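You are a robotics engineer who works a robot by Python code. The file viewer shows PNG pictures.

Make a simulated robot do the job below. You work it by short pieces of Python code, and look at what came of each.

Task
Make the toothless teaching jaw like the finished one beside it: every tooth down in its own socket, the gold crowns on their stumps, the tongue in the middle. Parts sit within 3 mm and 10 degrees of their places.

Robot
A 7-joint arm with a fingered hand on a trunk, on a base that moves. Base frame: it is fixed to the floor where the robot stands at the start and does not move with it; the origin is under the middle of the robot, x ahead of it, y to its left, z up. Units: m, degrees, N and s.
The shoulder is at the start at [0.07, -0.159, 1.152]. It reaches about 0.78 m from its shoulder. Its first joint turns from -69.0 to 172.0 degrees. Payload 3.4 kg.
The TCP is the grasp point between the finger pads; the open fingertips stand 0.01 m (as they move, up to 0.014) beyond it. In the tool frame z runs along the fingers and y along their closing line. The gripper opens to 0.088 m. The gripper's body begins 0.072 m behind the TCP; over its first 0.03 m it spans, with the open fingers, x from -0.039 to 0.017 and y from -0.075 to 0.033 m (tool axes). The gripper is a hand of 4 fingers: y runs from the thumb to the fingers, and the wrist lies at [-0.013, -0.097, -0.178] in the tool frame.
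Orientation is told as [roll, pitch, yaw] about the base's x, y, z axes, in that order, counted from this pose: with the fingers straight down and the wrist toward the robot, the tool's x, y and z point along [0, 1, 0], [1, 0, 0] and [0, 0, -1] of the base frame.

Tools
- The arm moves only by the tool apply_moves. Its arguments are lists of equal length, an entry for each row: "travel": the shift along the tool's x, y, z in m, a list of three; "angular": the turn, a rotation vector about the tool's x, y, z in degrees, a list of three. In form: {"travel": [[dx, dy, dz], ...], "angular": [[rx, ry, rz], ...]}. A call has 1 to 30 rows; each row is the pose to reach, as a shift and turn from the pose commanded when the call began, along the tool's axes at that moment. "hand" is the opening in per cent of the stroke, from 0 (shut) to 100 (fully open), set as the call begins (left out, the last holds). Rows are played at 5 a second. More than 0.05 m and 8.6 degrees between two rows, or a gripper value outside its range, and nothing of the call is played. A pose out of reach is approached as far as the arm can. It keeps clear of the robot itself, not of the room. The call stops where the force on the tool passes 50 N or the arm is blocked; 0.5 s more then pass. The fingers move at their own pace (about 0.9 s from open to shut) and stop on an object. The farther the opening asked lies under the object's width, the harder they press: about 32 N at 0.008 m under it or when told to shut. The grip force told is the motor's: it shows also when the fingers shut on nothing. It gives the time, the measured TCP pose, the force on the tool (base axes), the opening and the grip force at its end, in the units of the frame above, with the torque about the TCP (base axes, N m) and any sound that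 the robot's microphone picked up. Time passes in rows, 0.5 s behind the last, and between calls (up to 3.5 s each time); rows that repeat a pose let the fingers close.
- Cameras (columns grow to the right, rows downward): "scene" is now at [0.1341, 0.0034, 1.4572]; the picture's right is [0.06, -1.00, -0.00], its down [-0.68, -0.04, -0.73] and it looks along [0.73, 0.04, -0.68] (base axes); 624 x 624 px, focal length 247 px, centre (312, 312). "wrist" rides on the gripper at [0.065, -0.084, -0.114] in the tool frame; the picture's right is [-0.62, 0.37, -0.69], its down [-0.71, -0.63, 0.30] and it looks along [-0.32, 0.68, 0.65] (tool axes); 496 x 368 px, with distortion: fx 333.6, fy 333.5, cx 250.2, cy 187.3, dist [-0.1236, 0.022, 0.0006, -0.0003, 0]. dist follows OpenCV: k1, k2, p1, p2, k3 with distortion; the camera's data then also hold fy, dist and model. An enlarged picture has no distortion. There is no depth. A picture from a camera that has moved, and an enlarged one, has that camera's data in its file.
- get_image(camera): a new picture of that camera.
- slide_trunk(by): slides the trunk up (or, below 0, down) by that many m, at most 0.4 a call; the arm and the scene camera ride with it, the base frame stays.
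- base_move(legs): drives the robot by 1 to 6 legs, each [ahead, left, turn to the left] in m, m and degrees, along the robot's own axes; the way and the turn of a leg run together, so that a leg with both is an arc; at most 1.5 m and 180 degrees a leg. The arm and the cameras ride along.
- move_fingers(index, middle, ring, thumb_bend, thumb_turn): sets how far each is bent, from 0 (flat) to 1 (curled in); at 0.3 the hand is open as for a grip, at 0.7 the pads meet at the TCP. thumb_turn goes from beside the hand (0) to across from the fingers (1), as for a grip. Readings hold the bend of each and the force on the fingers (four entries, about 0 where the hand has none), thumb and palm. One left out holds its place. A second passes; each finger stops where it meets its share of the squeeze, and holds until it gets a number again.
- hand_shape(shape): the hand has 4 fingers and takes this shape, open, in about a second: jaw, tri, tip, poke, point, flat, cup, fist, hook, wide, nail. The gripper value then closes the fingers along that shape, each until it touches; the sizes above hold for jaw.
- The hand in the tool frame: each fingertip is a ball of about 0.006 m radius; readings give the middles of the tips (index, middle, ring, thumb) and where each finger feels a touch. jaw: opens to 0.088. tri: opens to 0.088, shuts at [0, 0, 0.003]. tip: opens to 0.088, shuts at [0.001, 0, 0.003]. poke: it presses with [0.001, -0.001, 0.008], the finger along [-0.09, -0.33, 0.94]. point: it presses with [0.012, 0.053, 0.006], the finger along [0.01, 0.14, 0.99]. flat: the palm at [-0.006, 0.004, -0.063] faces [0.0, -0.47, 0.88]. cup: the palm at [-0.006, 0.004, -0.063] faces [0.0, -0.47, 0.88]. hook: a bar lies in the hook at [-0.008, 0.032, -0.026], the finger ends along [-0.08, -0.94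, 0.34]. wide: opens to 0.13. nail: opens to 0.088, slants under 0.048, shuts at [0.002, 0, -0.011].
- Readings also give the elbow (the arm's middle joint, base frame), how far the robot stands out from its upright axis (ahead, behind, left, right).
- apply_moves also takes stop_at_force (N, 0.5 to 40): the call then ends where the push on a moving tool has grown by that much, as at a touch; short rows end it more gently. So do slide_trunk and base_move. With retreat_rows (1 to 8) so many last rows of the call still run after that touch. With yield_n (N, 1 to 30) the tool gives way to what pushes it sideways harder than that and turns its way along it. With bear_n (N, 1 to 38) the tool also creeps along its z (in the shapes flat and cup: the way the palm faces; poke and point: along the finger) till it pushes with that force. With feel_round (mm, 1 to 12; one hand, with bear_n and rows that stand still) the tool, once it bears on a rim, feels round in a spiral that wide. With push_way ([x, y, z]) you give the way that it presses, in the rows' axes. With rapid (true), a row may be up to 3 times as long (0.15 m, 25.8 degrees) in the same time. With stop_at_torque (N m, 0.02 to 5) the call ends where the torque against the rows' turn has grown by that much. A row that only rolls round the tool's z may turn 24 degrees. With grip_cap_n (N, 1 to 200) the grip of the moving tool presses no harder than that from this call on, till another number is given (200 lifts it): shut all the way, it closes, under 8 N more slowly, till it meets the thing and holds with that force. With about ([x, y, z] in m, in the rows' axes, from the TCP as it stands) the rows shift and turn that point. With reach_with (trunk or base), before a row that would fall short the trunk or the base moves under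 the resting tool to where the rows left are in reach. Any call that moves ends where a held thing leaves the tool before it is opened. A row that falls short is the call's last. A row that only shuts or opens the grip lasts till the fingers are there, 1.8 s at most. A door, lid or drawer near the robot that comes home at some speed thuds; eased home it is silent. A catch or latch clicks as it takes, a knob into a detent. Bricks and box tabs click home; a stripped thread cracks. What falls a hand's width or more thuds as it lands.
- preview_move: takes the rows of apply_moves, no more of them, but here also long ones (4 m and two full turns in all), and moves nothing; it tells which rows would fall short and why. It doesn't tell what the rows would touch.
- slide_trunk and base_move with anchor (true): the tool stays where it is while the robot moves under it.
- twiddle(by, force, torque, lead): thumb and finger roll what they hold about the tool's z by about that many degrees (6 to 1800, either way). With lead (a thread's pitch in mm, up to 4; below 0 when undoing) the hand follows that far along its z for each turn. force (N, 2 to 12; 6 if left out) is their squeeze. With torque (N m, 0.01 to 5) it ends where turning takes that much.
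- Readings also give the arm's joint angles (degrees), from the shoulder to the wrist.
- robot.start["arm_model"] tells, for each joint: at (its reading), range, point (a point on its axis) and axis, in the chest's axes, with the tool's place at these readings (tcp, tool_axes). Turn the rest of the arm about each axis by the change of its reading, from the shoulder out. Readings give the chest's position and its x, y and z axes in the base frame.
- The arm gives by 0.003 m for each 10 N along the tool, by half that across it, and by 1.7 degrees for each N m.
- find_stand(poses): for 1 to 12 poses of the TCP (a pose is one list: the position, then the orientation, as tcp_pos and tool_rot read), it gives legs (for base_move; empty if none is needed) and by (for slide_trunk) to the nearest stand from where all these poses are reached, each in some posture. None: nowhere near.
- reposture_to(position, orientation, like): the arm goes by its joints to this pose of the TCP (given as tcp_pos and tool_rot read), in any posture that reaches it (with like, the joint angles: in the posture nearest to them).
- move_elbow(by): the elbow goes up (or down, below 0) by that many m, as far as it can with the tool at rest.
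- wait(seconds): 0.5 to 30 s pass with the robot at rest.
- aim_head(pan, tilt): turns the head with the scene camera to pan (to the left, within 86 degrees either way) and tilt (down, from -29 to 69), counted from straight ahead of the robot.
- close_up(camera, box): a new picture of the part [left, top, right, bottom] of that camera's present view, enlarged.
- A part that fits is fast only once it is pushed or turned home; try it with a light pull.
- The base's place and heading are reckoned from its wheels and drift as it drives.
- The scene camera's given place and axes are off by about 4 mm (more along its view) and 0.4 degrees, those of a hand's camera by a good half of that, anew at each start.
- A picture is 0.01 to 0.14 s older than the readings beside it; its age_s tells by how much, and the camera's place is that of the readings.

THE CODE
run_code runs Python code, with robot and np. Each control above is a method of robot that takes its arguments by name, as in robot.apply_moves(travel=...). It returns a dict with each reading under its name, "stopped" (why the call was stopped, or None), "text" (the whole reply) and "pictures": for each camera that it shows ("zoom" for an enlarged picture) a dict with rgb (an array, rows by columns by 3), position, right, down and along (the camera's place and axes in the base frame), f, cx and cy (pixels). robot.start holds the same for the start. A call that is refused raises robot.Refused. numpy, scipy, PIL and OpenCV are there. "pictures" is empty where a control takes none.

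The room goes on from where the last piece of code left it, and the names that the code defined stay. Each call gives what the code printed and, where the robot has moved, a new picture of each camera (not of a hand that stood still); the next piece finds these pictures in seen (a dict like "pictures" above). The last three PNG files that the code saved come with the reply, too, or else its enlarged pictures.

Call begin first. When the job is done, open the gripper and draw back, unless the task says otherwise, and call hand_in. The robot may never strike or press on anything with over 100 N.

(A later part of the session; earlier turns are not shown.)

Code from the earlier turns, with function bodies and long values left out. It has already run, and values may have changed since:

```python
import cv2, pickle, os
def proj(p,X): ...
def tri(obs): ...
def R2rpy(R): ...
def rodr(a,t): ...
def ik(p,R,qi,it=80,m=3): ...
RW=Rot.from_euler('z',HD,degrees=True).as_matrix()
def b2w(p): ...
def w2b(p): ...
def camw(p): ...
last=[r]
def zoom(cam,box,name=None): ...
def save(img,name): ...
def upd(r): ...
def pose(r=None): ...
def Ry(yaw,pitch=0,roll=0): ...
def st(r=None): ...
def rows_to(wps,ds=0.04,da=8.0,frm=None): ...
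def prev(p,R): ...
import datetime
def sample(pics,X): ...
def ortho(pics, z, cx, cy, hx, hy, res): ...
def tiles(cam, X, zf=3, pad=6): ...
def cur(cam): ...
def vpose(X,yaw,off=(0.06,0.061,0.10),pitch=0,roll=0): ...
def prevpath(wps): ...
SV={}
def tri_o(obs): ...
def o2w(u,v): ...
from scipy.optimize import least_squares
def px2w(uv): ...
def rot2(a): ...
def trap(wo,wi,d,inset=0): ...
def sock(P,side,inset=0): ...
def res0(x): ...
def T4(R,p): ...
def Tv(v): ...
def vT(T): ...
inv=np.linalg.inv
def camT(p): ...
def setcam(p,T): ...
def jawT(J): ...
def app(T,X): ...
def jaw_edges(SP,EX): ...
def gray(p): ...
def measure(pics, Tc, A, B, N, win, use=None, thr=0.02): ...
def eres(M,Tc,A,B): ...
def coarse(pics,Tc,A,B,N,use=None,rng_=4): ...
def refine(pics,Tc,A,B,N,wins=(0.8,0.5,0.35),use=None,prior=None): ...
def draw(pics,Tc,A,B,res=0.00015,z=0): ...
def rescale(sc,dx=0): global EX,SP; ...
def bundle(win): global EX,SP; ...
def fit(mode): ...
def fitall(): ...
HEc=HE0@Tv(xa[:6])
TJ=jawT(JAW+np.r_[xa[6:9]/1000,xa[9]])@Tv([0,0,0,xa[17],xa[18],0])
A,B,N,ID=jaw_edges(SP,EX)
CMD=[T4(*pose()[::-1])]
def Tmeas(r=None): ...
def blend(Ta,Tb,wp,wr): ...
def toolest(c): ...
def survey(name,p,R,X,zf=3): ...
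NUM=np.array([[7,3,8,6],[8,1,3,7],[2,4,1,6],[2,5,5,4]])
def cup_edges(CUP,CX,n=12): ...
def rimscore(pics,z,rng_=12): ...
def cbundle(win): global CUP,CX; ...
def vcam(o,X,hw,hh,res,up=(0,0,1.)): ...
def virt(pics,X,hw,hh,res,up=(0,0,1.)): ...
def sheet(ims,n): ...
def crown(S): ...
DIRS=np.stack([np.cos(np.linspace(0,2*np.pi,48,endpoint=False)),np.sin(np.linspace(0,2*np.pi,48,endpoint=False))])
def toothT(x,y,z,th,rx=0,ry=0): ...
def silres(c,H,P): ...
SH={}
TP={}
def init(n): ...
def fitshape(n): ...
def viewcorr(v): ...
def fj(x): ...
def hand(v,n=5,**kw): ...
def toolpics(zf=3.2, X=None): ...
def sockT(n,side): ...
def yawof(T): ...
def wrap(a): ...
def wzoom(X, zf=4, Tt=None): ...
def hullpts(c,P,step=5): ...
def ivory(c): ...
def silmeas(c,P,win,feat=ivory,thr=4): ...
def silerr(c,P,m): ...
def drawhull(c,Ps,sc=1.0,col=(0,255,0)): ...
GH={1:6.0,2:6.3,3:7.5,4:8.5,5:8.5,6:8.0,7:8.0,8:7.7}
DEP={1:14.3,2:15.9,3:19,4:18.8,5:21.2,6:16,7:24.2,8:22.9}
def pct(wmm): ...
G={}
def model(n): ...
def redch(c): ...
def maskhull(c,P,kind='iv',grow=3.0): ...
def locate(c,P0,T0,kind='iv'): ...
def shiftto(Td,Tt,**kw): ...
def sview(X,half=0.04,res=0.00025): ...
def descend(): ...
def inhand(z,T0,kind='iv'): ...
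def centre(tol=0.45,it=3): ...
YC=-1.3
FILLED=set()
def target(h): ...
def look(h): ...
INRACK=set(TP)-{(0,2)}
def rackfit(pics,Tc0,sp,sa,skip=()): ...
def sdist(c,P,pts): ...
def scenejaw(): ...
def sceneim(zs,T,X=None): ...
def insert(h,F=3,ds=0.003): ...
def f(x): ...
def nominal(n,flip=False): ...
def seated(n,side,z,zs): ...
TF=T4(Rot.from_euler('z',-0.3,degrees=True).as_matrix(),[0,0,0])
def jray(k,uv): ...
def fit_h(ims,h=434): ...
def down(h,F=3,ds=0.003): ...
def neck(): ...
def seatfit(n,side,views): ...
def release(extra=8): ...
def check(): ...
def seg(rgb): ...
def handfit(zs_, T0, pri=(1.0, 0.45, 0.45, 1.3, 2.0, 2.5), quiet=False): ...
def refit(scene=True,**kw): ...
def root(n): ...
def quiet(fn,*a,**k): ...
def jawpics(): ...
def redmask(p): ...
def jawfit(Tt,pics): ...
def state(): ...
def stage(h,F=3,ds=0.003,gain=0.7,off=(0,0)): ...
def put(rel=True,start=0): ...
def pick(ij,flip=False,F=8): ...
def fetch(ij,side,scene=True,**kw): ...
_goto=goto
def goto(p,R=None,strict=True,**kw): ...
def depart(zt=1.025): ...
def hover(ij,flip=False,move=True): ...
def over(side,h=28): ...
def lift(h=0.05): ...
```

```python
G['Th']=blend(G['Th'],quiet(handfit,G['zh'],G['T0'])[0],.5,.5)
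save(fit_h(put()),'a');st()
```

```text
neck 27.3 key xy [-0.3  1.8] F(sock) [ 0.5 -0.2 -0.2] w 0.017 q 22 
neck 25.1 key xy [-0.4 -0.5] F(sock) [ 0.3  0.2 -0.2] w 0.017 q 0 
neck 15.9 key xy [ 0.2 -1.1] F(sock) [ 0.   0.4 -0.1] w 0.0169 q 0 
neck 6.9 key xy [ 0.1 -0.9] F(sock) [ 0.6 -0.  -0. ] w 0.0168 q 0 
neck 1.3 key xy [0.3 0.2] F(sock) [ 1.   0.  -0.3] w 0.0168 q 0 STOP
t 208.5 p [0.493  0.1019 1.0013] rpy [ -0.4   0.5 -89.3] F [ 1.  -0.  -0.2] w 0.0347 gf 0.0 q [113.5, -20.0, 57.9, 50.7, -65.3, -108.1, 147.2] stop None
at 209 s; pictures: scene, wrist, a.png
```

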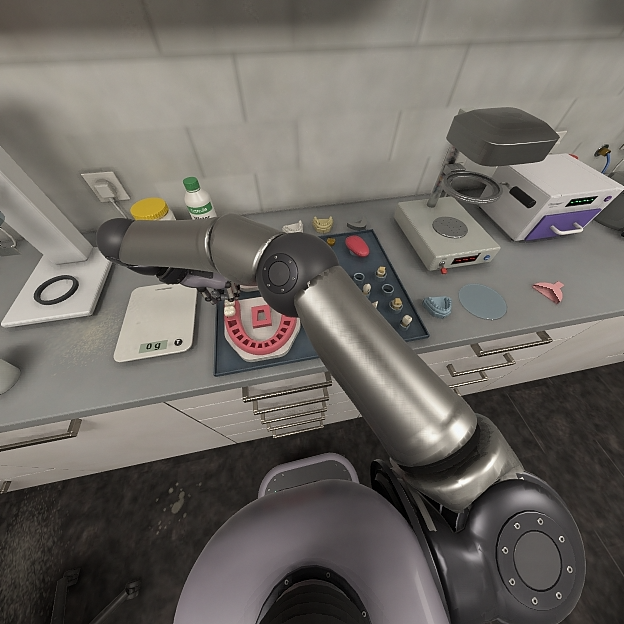

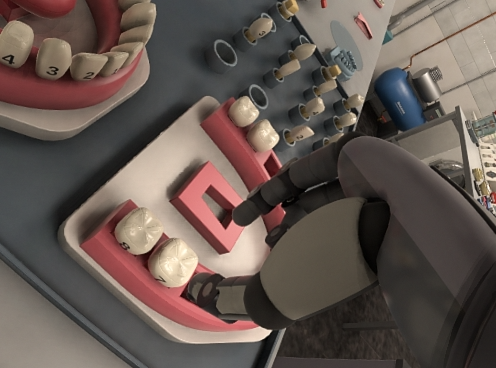

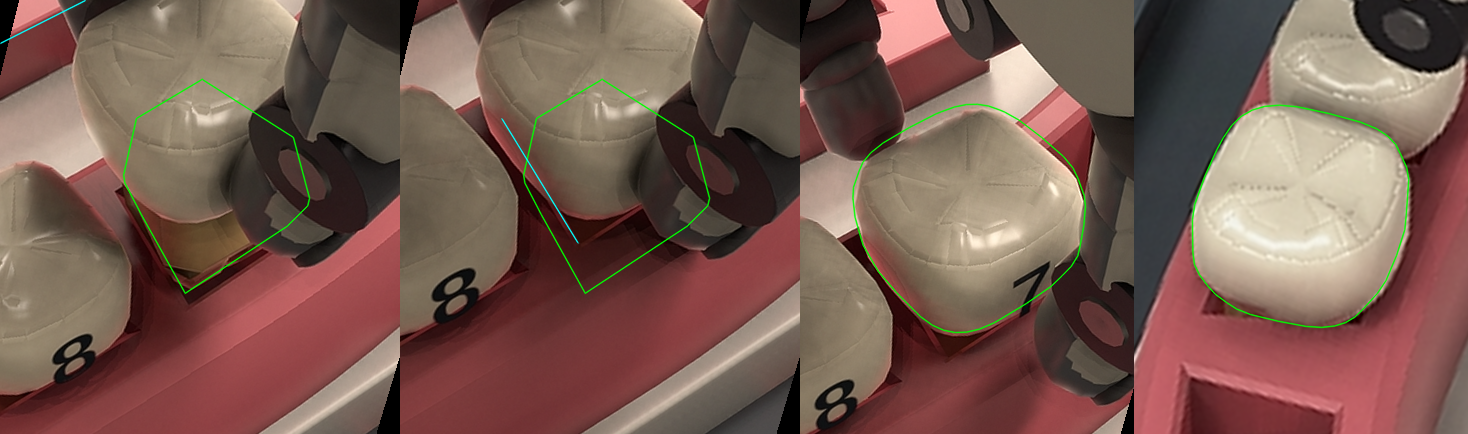

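```python
STP=np.array([16.7,10.5,14.3,1.7,11.4,13.4,1.5,0.])
def stump(P=None):
    wo,wi,d,z0,z1,z2,ins,x0=STP if P is None else P;t=trap(wo,wi,d)+[x0,0];t2=trap(wo,wi,d,ins)+[x0,0]
    return np.vstack([np.c_[t,z0*np.ones(4)],np.c_[t,z1*np.ones(4)],np.c_[t2,z2*np.ones(4)]])/1000
def model(n): return stump() if n==6 else crown(SH[n])
obs=[]
for ij in[(0,3),(2,3)]:
    for k in['t0','ttop','t60','t-20','t-70']:
        if(ij,k)==((0,3),'t60'): continue
        c=virt(SV[k]['pics'],np.r_[TP[ij][:2]/1000,0.936],0.017,0.017,0.00012);obs.append([ij,c,None])
x=np.r_[STP[:7],TP[0,3][[0,1,3]],TP[2,3][[0,1,3]]]
TT6=lambda x,ij:toothT(*(x[7:9] if ij==(0,3) else x[10:12]),928.6,x[9] if ij==(0,3) else x[12])
for g in(2.0,1.0):
    for o in obs: o[2]=maskhull(o[1],app(TT6(x,o[0]),stump(np.r_[x[:7],0])),'tan',g)
    s=least_squares(lambda x:np.r_[np.concatenate([silres(c,H,app(TT6(x,ij),stump(np.r_[x[:7],0]))) for ij,c,H in obs]),(x[:7]-STP[:7])*0.3],x,loss='cauchy',f_scale=0.3);x=s.x
print(x.round(2),np.median(np.abs(s.fun)),TP[0,3],TP[2,3])
save(sheet([drawhull(c,[app(TT6(x,ij),stump(np.r_[x[:7],0]))]) for ij,c,H in obs],5),'a')
```

```text
[  16.39   10.57   14.41    3.26   11.39   12.95    0.87  561.23 -300.39  238.93  449.57 -298.93  167.38] 0.09559816360889402 [ 561.1 -300.3  928.6  240.4] [ 449.4 -299.   928.6  173.2]
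at 209 s; pictures: a.png
```

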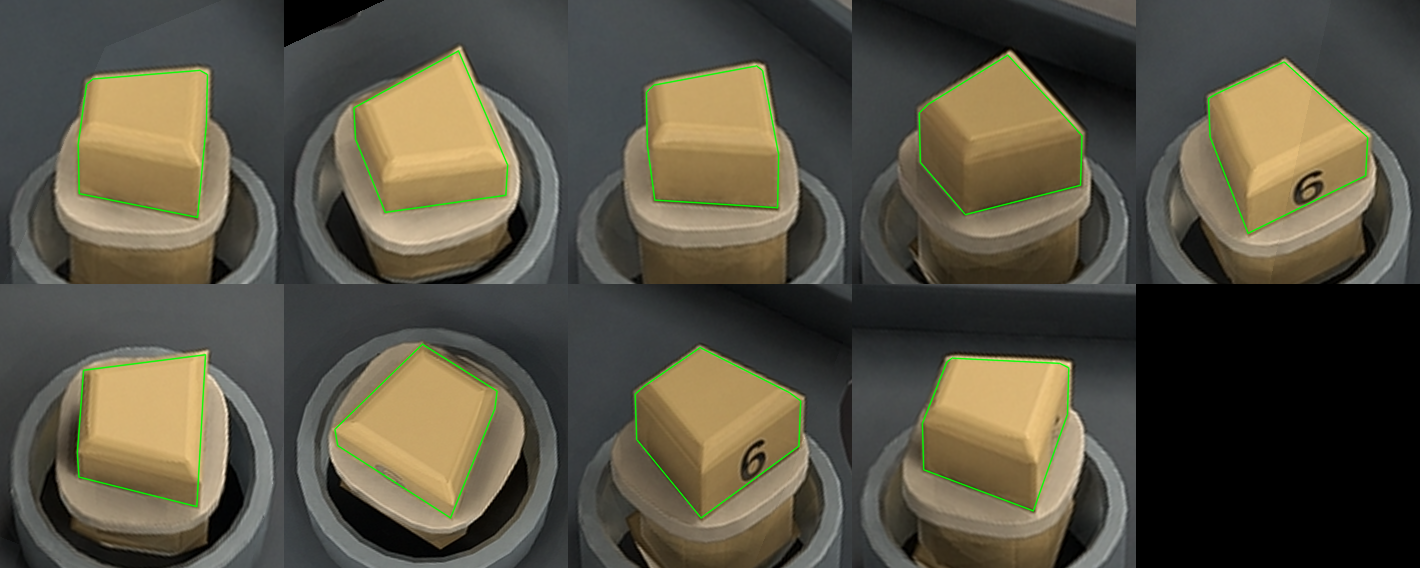

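```python
STP[:7]=x[:7];STP[:3]+=0.2;TP[0,3]=np.r_[x[7:9],928.6,x[9]];TP[2,3]=np.r_[x[10:12],928.6,x[12]]
GH[6]=10.0;DEP[6]=15.0
_maskhull=maskhull
def maskhull(c,P,kind='iv',grow=3.0): return _maskhull(c,P,'tan' if kind=='both' else kind,grow)
ims=pick((2,3));zs,v=sview(CMD[0][:3,3]+[0,0,-0.01],0.03,0.00012);save(fit_h(ims+[v['rgb']],520),'a')
```

```text
t 212.6 p [ 0.4492 -0.2992  0.9841] rpy [ -0.1   0.1 -12.5] F [-0.2 -0.7  0.6] w 0.0302 gf 0.0 q [152.9, 90.9, 31.7, 126.6, -116.7, -70.5, 52.9] stop None
tooth (2, 3) 6 shift [-0.62 -0.74] dyaw 0.3 res 0.085
in tool [ 0.24 -0.4  13.  ] res 0.08
in tool [ 0.31 -2.14 13.  ] res 0.07
in tool [-1.   -0.87 13.  ] res 0.09
in tool [ 0.57 -1.43 13.  ] res 0.08
w 0.0108 7.8 [0.0009, 0.0101, 0.0028] [0.0001, -0.0134, 0.0027] [[0.0011, 0.0063, 0.0032], None, None, [-0.0005, -0.0085, 0.0028]] [-0.03, -0.04, 0.12]
t 221.3 p [ 0.4506 -0.3006  0.9898] rpy [ -0.1   0.  -12.5] F [0.5 0.1 0.1] w 0.0108 gf 7.8 q [153.3, 90.8, 32.6, 126.2, -115.7, -71.2, 52.1] stop None
in-hand delta [-0.2  -0.26 -0.08  0.64 -0.34  0.57] res 0.21 [18, 33] OK
at 221 s; pictures: scene, wrist, a.png
```

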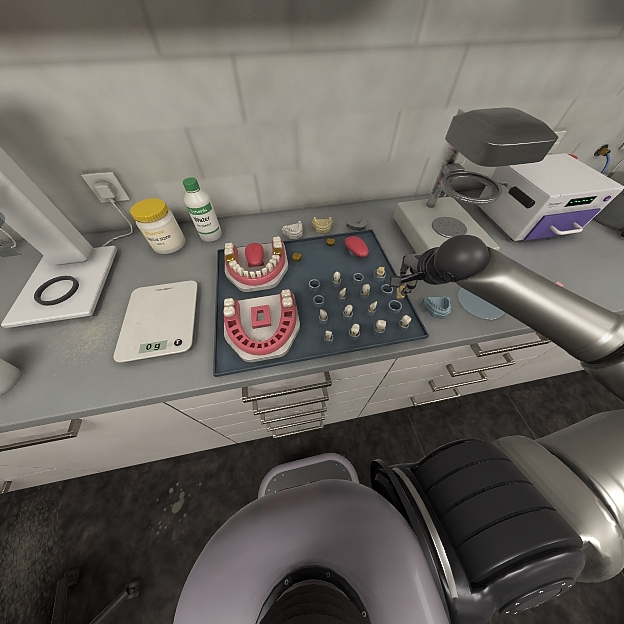

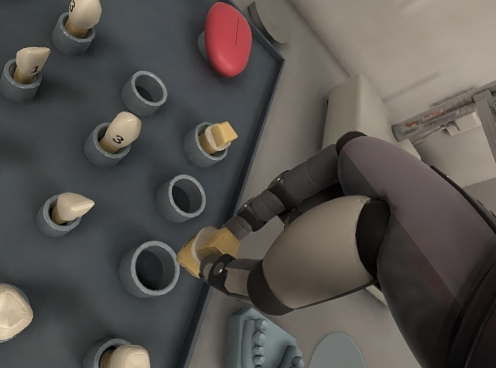

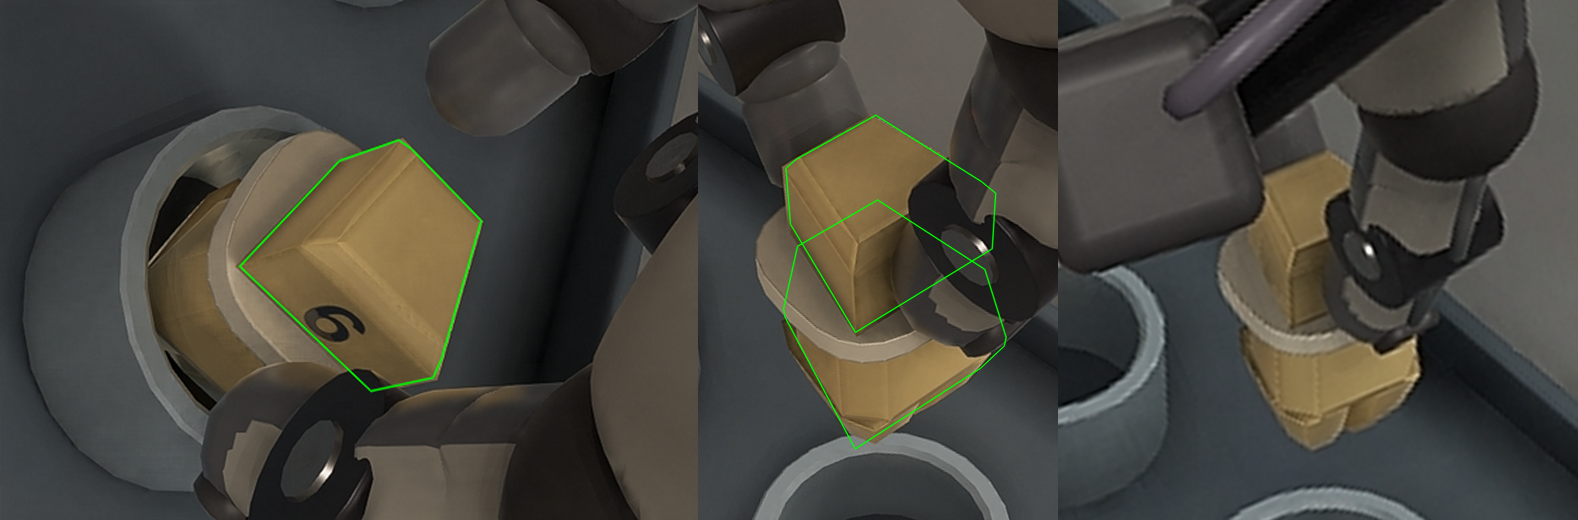

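```python
def centre(tol=0.55,it=3):
    kind='iv' if G['n']!=6 else 'both'
    T0=inv(G['Td'])@G['T']
    for k in range(it):
        z=toolpics(4);T2,e,im=inhand(z,T0,kind);d=T2[:3,3]*1000-[0,YC,0];print('in tool',(T2[:3,3]*1000).round(2),'res',round(e,2))
        G['Th0']=T2;G['zpre']=z
        if np.abs(d[:2]).max()<tol or k==it-1 or np.abs(d[:2]).max()>4: break
        d=np.where(np.abs(d)>0.3,d*0.65,0)
        C=CMD[0]@Tv([d[0],d[1],0,0,0,0]);goto(C[:3,3],C[:3,:3],track=False,hold=2)
    return im
def place(side,scene=True):
    T1=G['Th'].copy();quiet(over,side);im=refit(scene);d=vT(inv(T1@Tv([0,0,-11,0,0,0]))@G['Th']@Tv([0,0,-11,0,0,0]));print('change since lift',d.round(1))
    save(im,'a');assert G['ok'] and np.abs(d[:3]).max()<1.3 and np.abs(d[3:]).max()<3.5
    G['Th']=blend(G['Th'],T1,.5,.5);ims=put();save(fit_h([im]+ims[-3:],400),'a')
place(1)
```

```text
scenejaw 175 [ 0.01  0.54  0.54  0.03  0.04 -0.15] 0.03
in-hand delta [-0.34 -0.41  0.04  0.18 -0.08  0.46] res 0.33 [18, 33, 27] OK
change since lift [-0.2 -0.2  0.1 -0.5  0.3 -0.1]
neck 28.6 key xy [-0.5  0.2] F(sock) [-0.  -0.1 -0.2] w 0.0097 q 34 
neck 25.1 key xy [ 0.2 -0.8] F(sock) [ 0.1 -0.3 -0.4] w 0.0097 q 29 
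neck 15.7 key xy [0. 0.] F(sock) [ 0.2 -0.1  0.1] w 0.0097 q 25 
neck 6.8 key xy [ 0.4 -0.7] F(sock) [-0.1  0.  -0.1] w 0.0097 q 0 
neck 1.7 key xy [ 0.5 -0.8] F(sock) [-0.4  0.3  0.4] w 0.0101 q 0 STOP
at 237 s; pictures: scene, wrist, a.png
```

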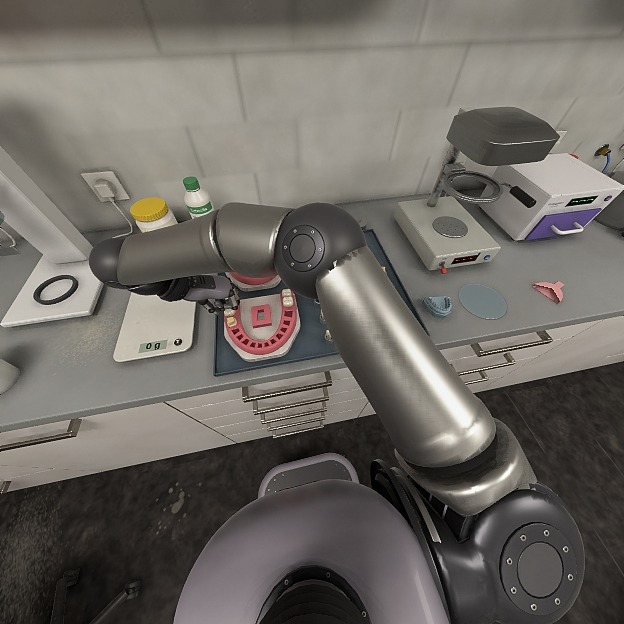

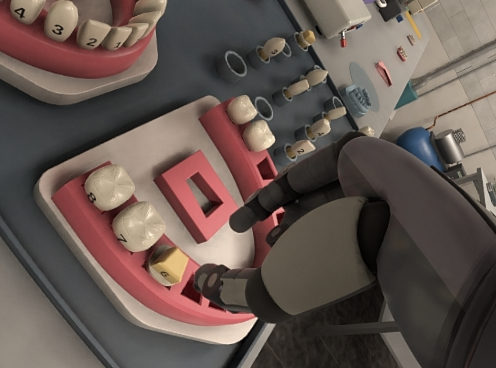

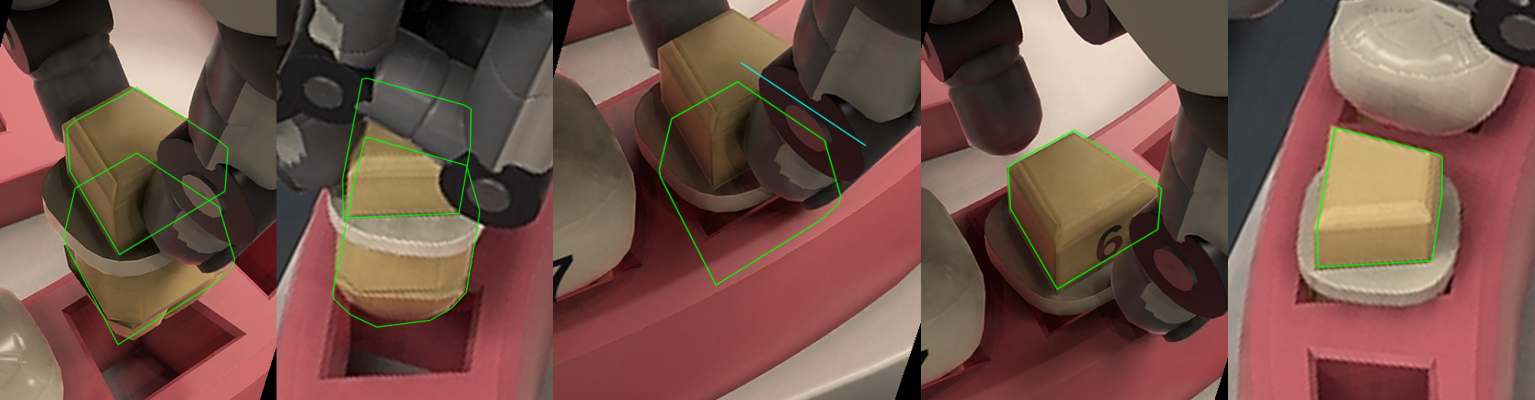

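```python
ims=pick((0,3));save(fit_h(ims),'b');print(b2w(last[0]['elbow']));assert G['ok']
place(-1)
```

```text
t 241.8 p [ 0.5601 -0.2991  0.9816] rpy [ 0.  0. 59.] F [1.1 1.4 1. ] w 0.0288 gf 0.0 q [110.8, 60.5, 62.0, 69.1, -44.7, -64.5, -62.4] stop None
tooth (0, 3) 6 shift [ 1.14 -0.3 ] dyaw -0.3 res 0.052
in tool [ 2.52 -0.72 13.  ] res 0.18
in tool [ 0.31  0.14 13.  ] res 0.08
in tool [ 0.26 -2.03 13.  ] res 0.11
in tool [ 0.68 -1.87 13.  ] res 0.17
w 0.0107 8.1 [0.001, 0.0102, 0.0026] [0.0012, -0.0127, 0.002] [[0.001, 0.0055, 0.0038], None, None, [0.0012, -0.0085, 0.0023]] [0.01, 0.01, 0.02]
t 250.9 p [ 0.5616 -0.2998  0.9918] rpy [ 0.  0. 59.] F [-0.8  0.2  0.9] w 0.0107 gf 7.7 q [112.7, 60.0, 60.7, 68.6, -43.9, -65.4, -62.2] stop None
in-hand delta [ 0.62 -0.07 -0.13  0.4   0.04  0.03] res 0.15 [19, 33] OK
[ 0.2278 -0.3885  1.1853]
scenejaw 159 [ 0.1   0.59  0.29  0.03  0.04 -0.15] 0.04
in-hand delta [ 0.39 -0.02 -0.14  0.38  0.41  0.1 ] res 0.17 [18, 33, 24] OK
change since lift [-0.3  0.  -0.  -0.   0.4  0.1]
neck 27.6 key xy [ 1.3 -0.7] F(sock) [-0.   0.4 -0.4] w 0.0107 q 117 
neck 24.5 key xy [0.1 0.3] F(sock) [-0.2 -0.1  0.1] w 0.0107 q 121 
neck 16.3 key xy [0.1 0.1] F(sock) [-0.3  0.3 -0.2] w 0.0107 q 110 
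neck 6.7 key xy [ 0.5 -0.2] F(sock) [-0.  -0.  -0.5] w 0.0107 q 104 
neck 2.6 key xy [-0.3  0.2] F(sock) [ 0.6 -0.   1.2] w 0.0106 q 96 STOP
at 264 s; pictures: scene, wrist, b.png, a.png
```

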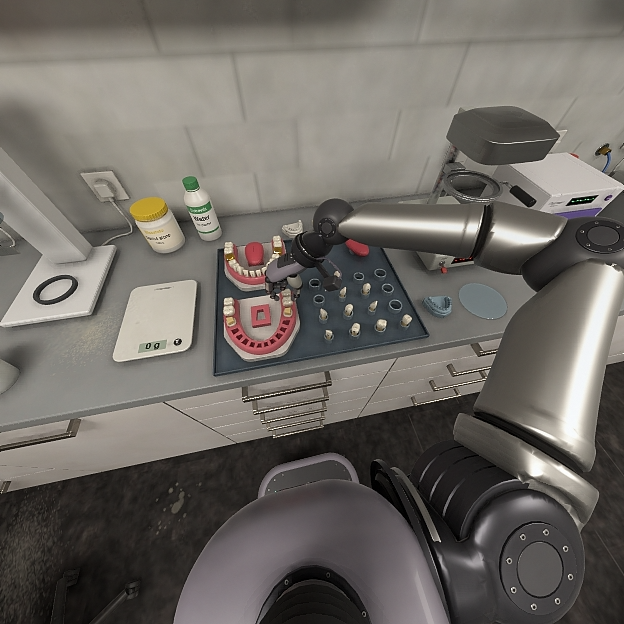

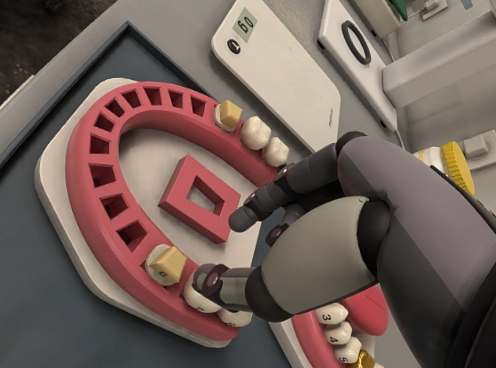

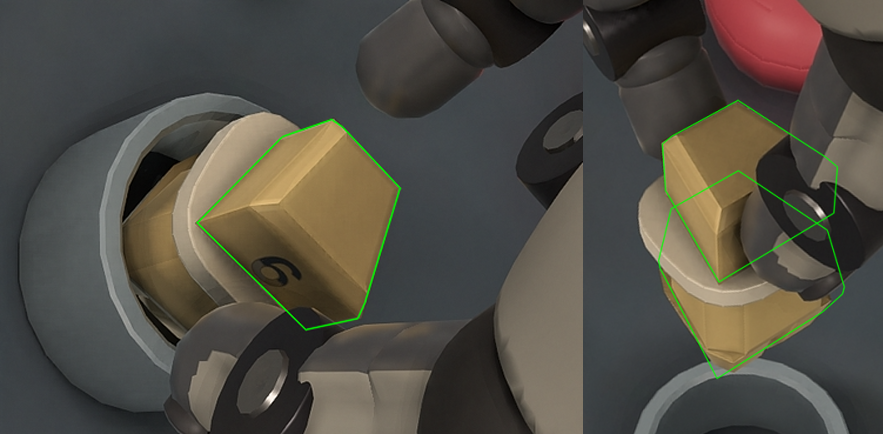

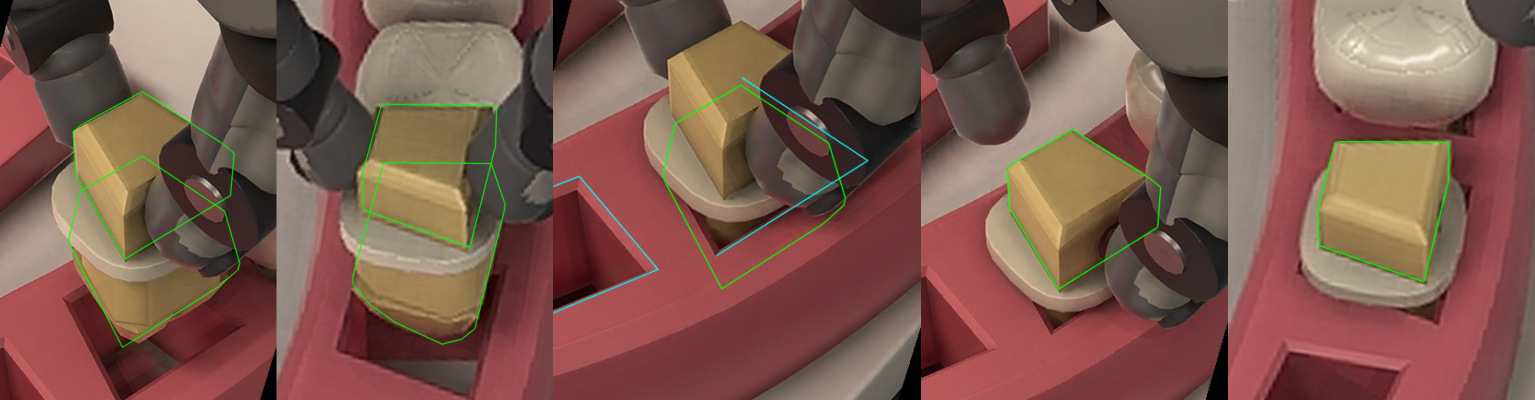

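```python
CA=np.array([0.693,-0.087,0.912]);CB=np.array([0.7395,-0.2035,0.912]);TG_=np.array([0.675,-0.27,0.93])
def box(c,h): return np.array([c+[a*h,b*h,d*h*.6] for a in(-1,1) for b in(-1,1) for d in(-1,1)])
GC=np.array([0.70,-0.18,0.915]);goto(CMD[0][:3,3]+[0,0,0.03],hand=100)
for nm,y,pt in[('g30',30,-8),('g-10',-10,-10),('g-55',-55,0)]:
    p,R=vpose(GC,y,(0.05,0.08,0.13),pitch=pt);t=prevpath([(p,R)]);print(nm,p,t[:150])
    if not t.startswith('every'): continue
    r=goto(p,R,hold=2);st()
    ps=[wzoom(CA,5),wzoom(CB,5),wzoom(TG_,2.5)];Tt=toolest(ps[0]);SV[nm]=dict(Tt=Tt,pics=[setcam(q,Tt@HEc) for q in ps])
gn=[k for k in('g30','g-10','g-55') if k in SV]
save(sheet([virt(SV[k]['pics'],X,0.025,0.025,0.00012)['rgb'] for X in(CA,CB) for k in gn],len(gn)),'a')
save(sheet([virt(SV[k]['pics'],TG_,0.06,0.06,0.00028)['rgb'] for k in gn],len(gn)),'b')
```

```text
g30 [ 0.6407 -0.272   1.0326] every row is in reach
t 267.6 p [ 0.6401 -0.2733  1.0304] rpy [ 0.4 -8.1 29.7] F [-0.8 -0.2  0.3] w 0.0829 gf 0.1 q [115.1, 53.1, 58.8, 67.8, -52.1, -44.5, -28.8] stop None
g-10 [ 0.5915 -0.2116  1.0291] every row is in reach
t 269.2 p [ 0.5922 -0.2115  1.0284] rpy [  0.1  -9.7 -10.2] F [-0.9 -0.3  0.1] w 0.0829 gf 0.1 q [142.5, 41.7, 28.4, 104.2, -107.9, -40.5, 77.6] stop None
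g-55 [ 0.6132 -0.1431  1.045 ] every row is in reach
t 271.1 p [ 0.6131 -0.1426  1.0445] rpy [ -0.1   0.2 -55.2] F [-0.3 -0.1  0.2] w 0.0829 gf 0.0 q [129.9, 14.2, 38.1, 75.0, -78.0, -73.8, 100.4] stop None
at 271 s; pictures: scene, wrist, a.png, b.png
```

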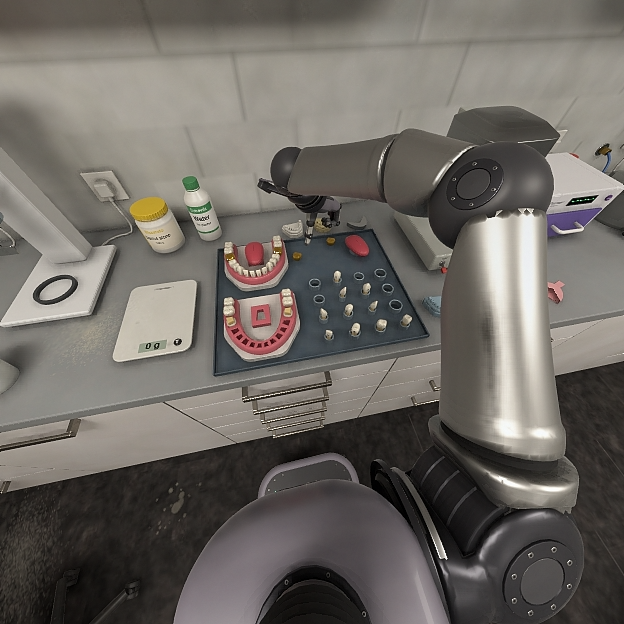

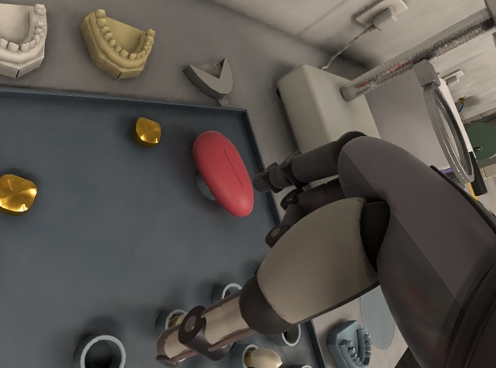

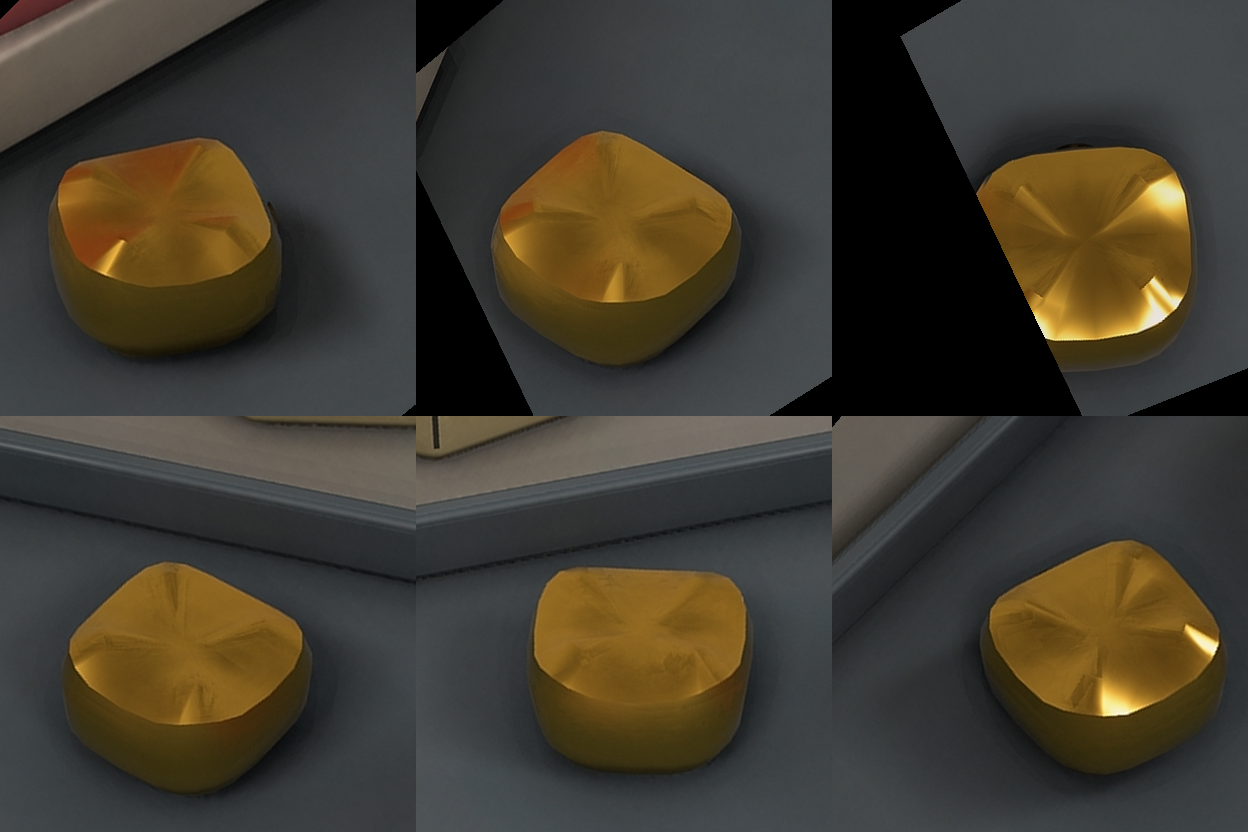

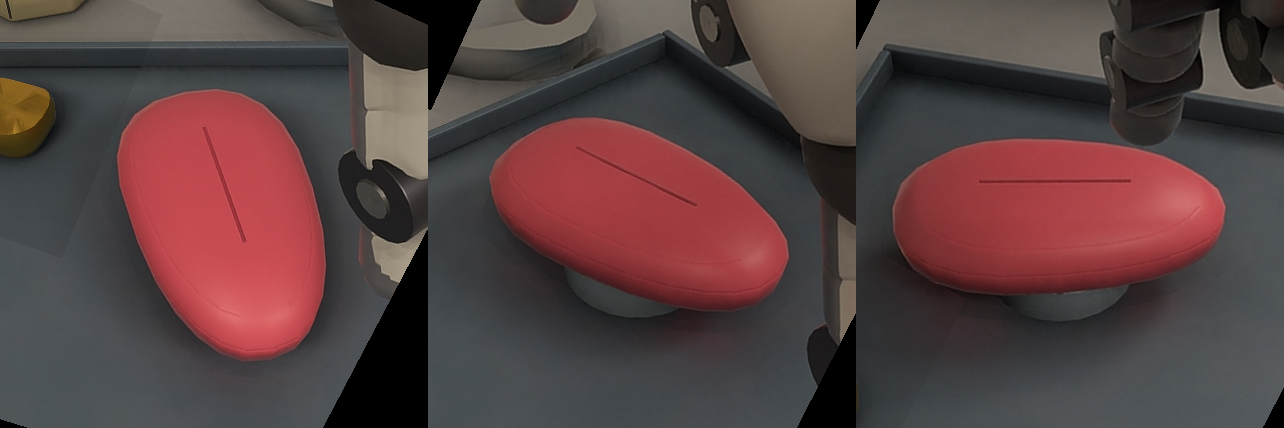

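```python
def goldhull(c,P,grow=3):
    f=cv2.GaussianBlur(c['rgb'].astype(np.float32),(0,0),0.8)+1;m=((f[...,2]<0.72*f[...,0])&(f[...,0]>22)&(f[...,2]<0.8*f[...,1])).astype(np.uint8)
    k=c['f']/np.linalg.norm(P.mean(0)-c['position'])/1000;roi=np.zeros(m.shape,np.uint8);cv2.fillConvexPoly(roi,cv2.convexHull(proj(c,P).astype(np.int32)),1)
    g=int(grow*k)*2+1;m&=cv2.dilate(roi,cv2.getStructuringElement(cv2.MORPH_ELLIPSE,(g,g)));o=int(0.6*k)*2+1
    m=cv2.morphologyEx(m,cv2.MORPH_OPEN,cv2.getStructuringElement(cv2.MORPH_ELLIPSE,(o,o)))
    return cv2.convexHull(np.argwhere(m)[:,::-1].astype(np.int32))[:,0].astype(float)
cen=[]
for a,(X,pts) in enumerate([(CA,[(163,217),(622-416,228),(1087-832,246)]),(CB,[(188,648-416),(640-416,635-416),(1104-832,632-416)])]):
    vv=[virt(SV[k]['pics'],X,0.025,0.025,0.00012) for k in gn];c_,e=tri([(v,*p) for v,p in zip(vv,pts)]);print(c_,np.array(e)*1000);cen.append(c_)
    for v,k in zip(vv,gn): d=v['position']-c_;print('  cam azimuth',k,np.degrees(np.arctan2(d[1],d[0])).round(0))
obs=[[a,k,virt(SV[k]['pics'],cen[a]-[0,0,.005],0.022,0.022,0.00012),None] for a in(0,1) for k in gn if (a,k)!=(0,'g-55')]
S0=SH[7].copy();S0[:21]*=1.08;S0[21]=15;S0[23]=0;S0[24]=905.5
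x=np.r_[S0[:25],cen[0][:2]*1000,-55,cen[1][:2]*1000,-12,np.zeros(9)]
def PG(x,a,k): return app(toothT(*x[25+3*a:27+3*a],x[24],x[27+3*a]),crown(x[:25]))+x[31+3*gn.index(k):34+3*gn.index(k)]/1000
for g in(5,2):
    for o in obs: o[3]=goldhull(o[2],PG(x,o[0],o[1]),g)
    def f(x):
        L=x[:21].reshape(7,3);d=L-S0[:21].reshape(7,3)
        return np.r_[np.concatenate([silres(c,H,PG(x,a,k)) for a,k,c,H in obs]),np.diff(d,2,axis=0).ravel()*.4,d.ravel()*.05,(L[:,0]+L[:,1])*2,(x[22]-3.2)*.3,x[23]*10,x[31:]*.6]
    s=least_squares(f,x,loss='soft_l1',f_scale=0.3);x=s.x
print(x[:21].reshape(7,3).T.round(1),x[21:].round(2),np.median(np.abs(s.fun)));xg=x.copy()
def bright(im,g=0.55): return (255*(im/255.)**g).astype(np.uint8)
save(sheet([bright(drawhull(c,[PG(x,a,k)])) for a,k,c,H in obs],3),'a')
```

```text
[ 0.6847 -0.0883  0.9169] [0.3619 0.6336 0.3691]
  cam azimuth g30 -132.0
  cam azimuth g-10 -167.0
  cam azimuth g-55 143.0
[ 0.7305 -0.2034  0.9171] [0.5667 0.8239 0.3132]
  cam azimuth g30 -163.0
  cam azimuth g-10 163.0
  cam azimuth g-55 124.0
[[  9.9  11.8  12.7  12.5  12.5  11.8   9.4]
 [ -9.9 -11.8 -12.7 -12.5 -12.6 -11.8  -9.4]
 [ 10.3  11.4  12.1  12.8  12.6  12.2   9.9]] [  15.63    3.37    0.05  904.95  684.52  -88.13  -27.54  729.84 -203.16  -20.69   -0.29   -0.34   -0.42    0.54    0.58    0.5    -0.11   -0.1    -0.03] 0.06408899274242377
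at 271 s; pictures: a.png
```

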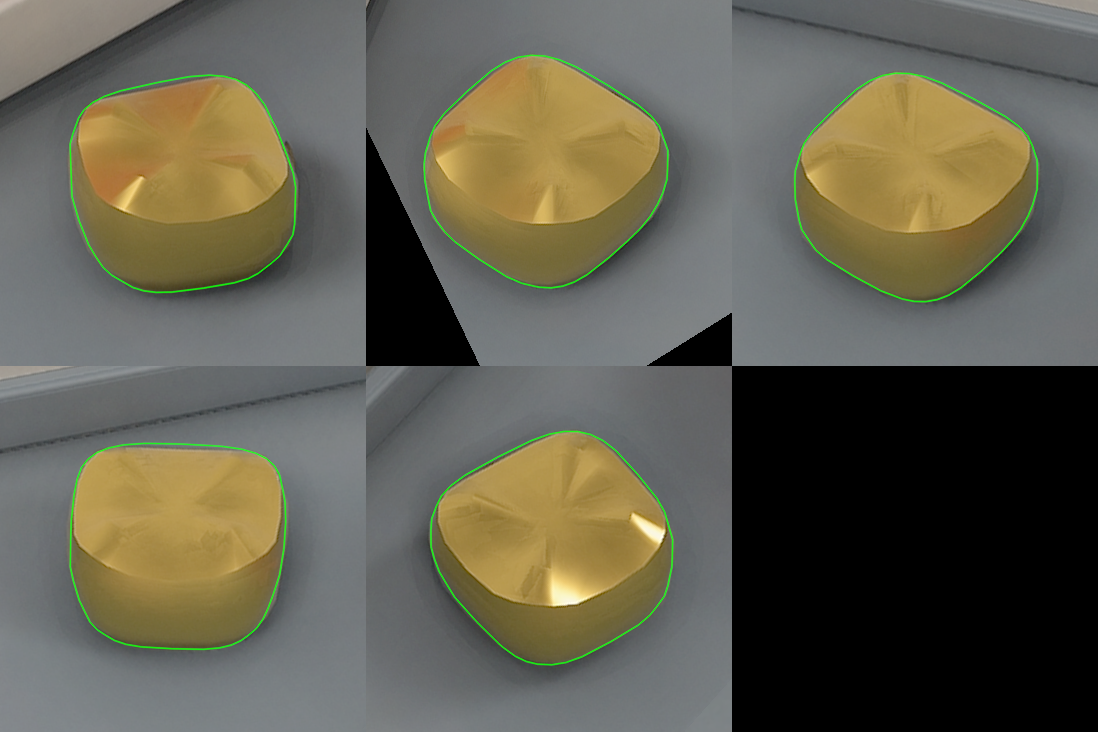

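```python
SH[9]=xg[:25].copy();GH[9]=9.6;DEP[9]=25.3
CRW={'A':np.r_[xg[25:27],xg[24],xg[27]],'B':np.r_[xg[28:30],xg[24],xg[30]]}
for k,q in CRW.items():
    p=np.r_[q[:2]/1000,0.9176];print(k,prevpath([(p+[0,0,.06],Ry(q[3])),(p,Ry(q[3])),(p+[0,0,.06],Ry(q[3]))])[:300])
for side in(1,-1):
    T=sockT(6,side);y=yawof(T);p=T[:3,3]+[0,0,.017]
    print(side,y,prevpath([([0.55,-0.1,1.03],Ry(0)),(p+[0,0,.05],Ry(y*0.8)),(p+[0,0,.04],Ry(y)),(p,Ry(y)),(p+[0,0,.04],Ry(y))])[:300])
```

```text
A every row is in reach
B every row is in reach
1 102.06812802435394 every row is in reach
-1 -103.43106869445651 every row is in reach
at 271 s; pictures: scene, wrist
```

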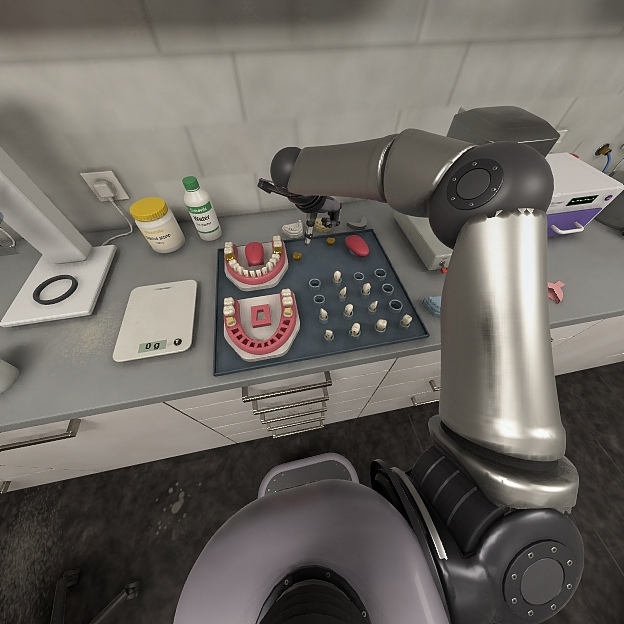

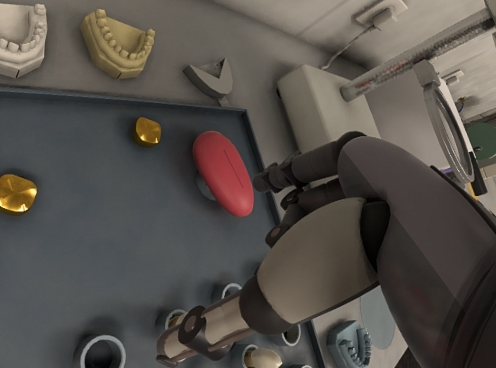

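```python
def maskhull(c,P,kind='iv',grow=3.0):
    if G.get('n')==9: return goldhull(c,P,grow)
    return _maskhull(c,P,'tan' if kind=='both' else kind,grow)
def crownfit(z,T0,pri=(1.0,0.4,0.4,1.0,1.0,2.5)):
    z=setcam(z,HEc);P=model(9);d=np.zeros(6);piv=T4(np.eye(3),[0,0,0.008]);TT=lambda v:T0@piv@Tv(v)@inv(piv)
    for g in(2.5,1.2):
        k=z['f']/0.15/1000;th=proj(z,np.array([[0.0005,-DEP[9]/2000-0.0065,0.002],[0.0005,-DEP[9]/2000-0.017,-0.012],[0.0,-DEP[9]/2000-0.022,-0.025]]))
        uv=proj(z,app(TT(d),P));u=np.linalg.norm(uv[(uv@DIRS).argmax(0)][:,None]-th[None],axis=2).min(1)>10*k
        H=goldhull(z,app(TT(d),P),g);rb=lambda e:np.arctan(e/g*3)*g/3
        s=least_squares(lambda v:np.r_[rb(silres(z,H,app(TT(v),P))[u])/0.3,v/np.array(pri)],d);d=s.x
    T=TT(d);G['ok']=np.abs(d[:3]).max()<2.2 and np.abs(d[3:]).max()<6;print('crown delta',d.round(2),np.median(np.abs(s.fun)).round(2),u.sum())
    return T,bright(drawhull(virt([z],[0,0,0.006],0.02,0.02,0.0001,up=(0,0,-1.)),[app(T,P)]),0.7)
def pickcrown(k):
    q=CRW[k];T=toothT(*q);y=q[3];G.clear();G.update(n=9,flip=True)
    p=np.r_[T[:2,3],0.965];r=goto(p,Ry(y),via=depart()+[(np.r_[p[:2],1.02],Ry(y))],hold=2,hand=pct(39),grip_cap_n=8);st()
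    z=wzoom(T[:3,3]+[0,0,0.006],3.5);Tt=toolest(z);z=setcam(z,Tt@HEc);T2,e,H=locate(z,model(9),T);print('shift',((T2-T)[:2,3]*1000).round(2),wrap(yawof(T2)-y),e)
    assert np.linalg.norm((T2-T)[:2,3])<0.004
    G['T']=T2;Td=T4(Ry(yawof(T2)),T2[:3,3]+[0,0,(GH[9]+3)/1000]);G['Td']=Td
    r=shiftto(Td,Tt,ds=0.008,hold=2,stop_at_force=3);st();assert not r['stopped']
    im1=centre(it=4);print('yaw in tool',vT(inv(nominal(9,True))@G['Th0']).round(2));assert np.abs(G['Th0'][:2,3]*1000-[0,YC]).max()<1.2
    r=hand(0,n=8,grip_cap_n=8);print('w',r['grip_width'],r['grip_force'],r.get('touch'),r['mean force']);assert r['grip_width']>0.012
    lift(0.03);T0=G['Th0'].copy();T0[1,3]=YC/1000;G['T0']=T0
    G['zh']=toolpics(4,np.array([0,0,0.006]));G['Th'],im2=crownfit(G['zh'],T0);return [bright(im1,.7),im2]
save(fit_h(pickcrown('A')),'a')
```

```text
t 272.9 p [ 0.6834 -0.0894  0.9654] rpy [ -0.3   0.1 -27.6] F [-0.   0.4  1.1] w 0.039 gf 0.0 q [112.0, 8.9, 43.0, 57.6, -84.5, -56.0, 77.0] stop None
shift [0.37 0.03] -0.08542311283142112 0.11984790520839438
t 275.4 p [ 0.6857 -0.086   0.9176] rpy [  0.4  -0.1 -27.8] F [ 0.3 -0.8  0.9] w 0.039 gf 0.2 q [107.6, 7.5, 39.9, 56.9, -86.5, -51.0, 81.5] stop None
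in tool [ 2.11 -4.67 12.6 ] res 1.01
in tool [ 0.26 -3.66 12.6 ] res 1.47
in tool [ 1.95 -4.26 12.6 ] res 1.09
in tool [ 0.68 -2.65 12.6 ] res 1.26
yaw in tool [-1.35  0.68  0.    0.    0.   24.43]
Traceback (most recent call last):
  File "code72", line 25, in <module>
    save(fit_h(pickcrown('A')),'a')
               ~~~~~~~~~^^^^^
  File "code72", line 21, in pickcrown
    im1=centre(it=4);print('yaw in tool',vT(inv(nominal(9,True))@G['Th0']).round(2));assert np.abs(G['Th0'][:2,3]*1000-[0,YC]).max()<1.2
                                                                                            ^^^^^^^^^^^^^^^^^^^^^^^^^^^^^^^^^^^^^^^^^^^^
AssertionError
at 278 s; pictures: scene, wrist, 839_zoom.png, 841_zoom.png, 843_zoom.png
```

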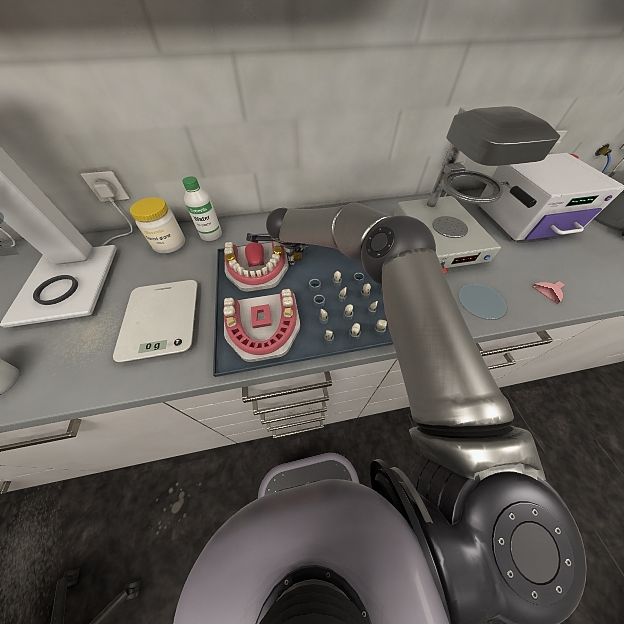

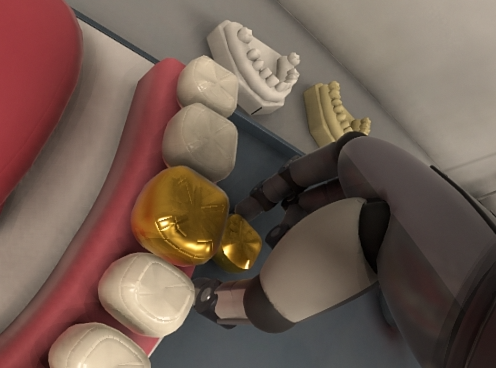

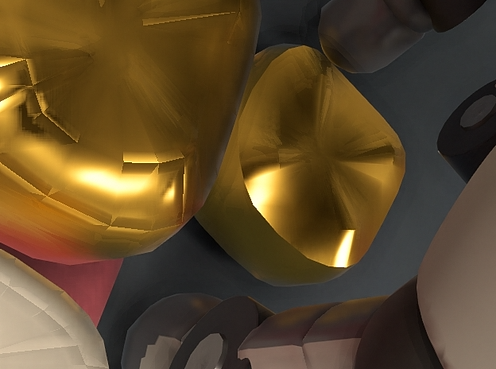

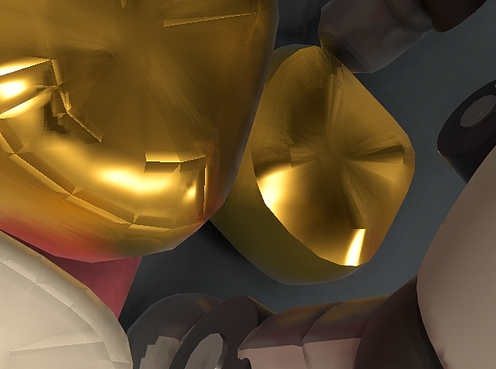

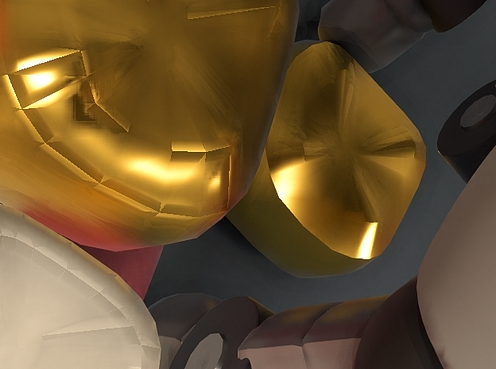

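```python
st()
def locA(T0):
    z=setcam(toolpics(4),HEc);P=model(9);d=np.zeros(2)
    # hide the finished jaw's crown: its outline projected from the known model
    ref=app(inv(toolest(z0:=cur('wrist')))@TF@sockT(6,-1)@Tv([0,0,3.3,0,0,0]),P);roi=np.zeros(z['rgb'].shape[:2],np.uint8);cv2.fillConvexPoly(roi,cv2.convexHull(proj(z,ref).astype(np.int32)),1)
    roi=cv2.dilate(roi,np.ones((31,31)));z['rgb']=z['rgb'].copy();z['rgb'][roi>0]=(40,45,55);far=cv2.dilate(roi,np.ones((31,31)))
    for g in(7,3,1.5):
        T=T0@Tv([*d,0,0,0,0]);H=goldhull(z,app(T,P),g);uv=proj(z,app(T,P));e=uv[(uv@DIRS).argmax(0)].astype(int);u=far[e[:,1].clip(0,368),e[:,0].clip(0,495)]==0
        s=least_squares(lambda v:silres(z,H,app(T0@Tv([*v,0,0,0,0]),P))[u],d,loss='cauchy',f_scale=g/4);d=s.x
    T=T0@Tv([*d,0,0,0,0]);print('in tool',(T[:3,3]*1000).round(2),np.median(np.abs(s.fun)).round(2),u.sum());return T,drawhull(z,[app(T,P)])
T,im=locA(nominal(9,True)@Tv([3,0,0,0,0,0]));save(im,'a')
```

```text
t 277.6 p [ 0.6817 -0.0821  0.9181] rpy [  0.4  -0.1 -27.8] F [ 0.1 -0.4 -0.4] w 0.039 gf 0.0 q [108.0, 7.0, 39.7, 57.8, -86.6, -51.2, 82.7] stop None
in tool [-6.5   0.93 12.6 ] 0.52 30
at 278 s; pictures: a.png
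```

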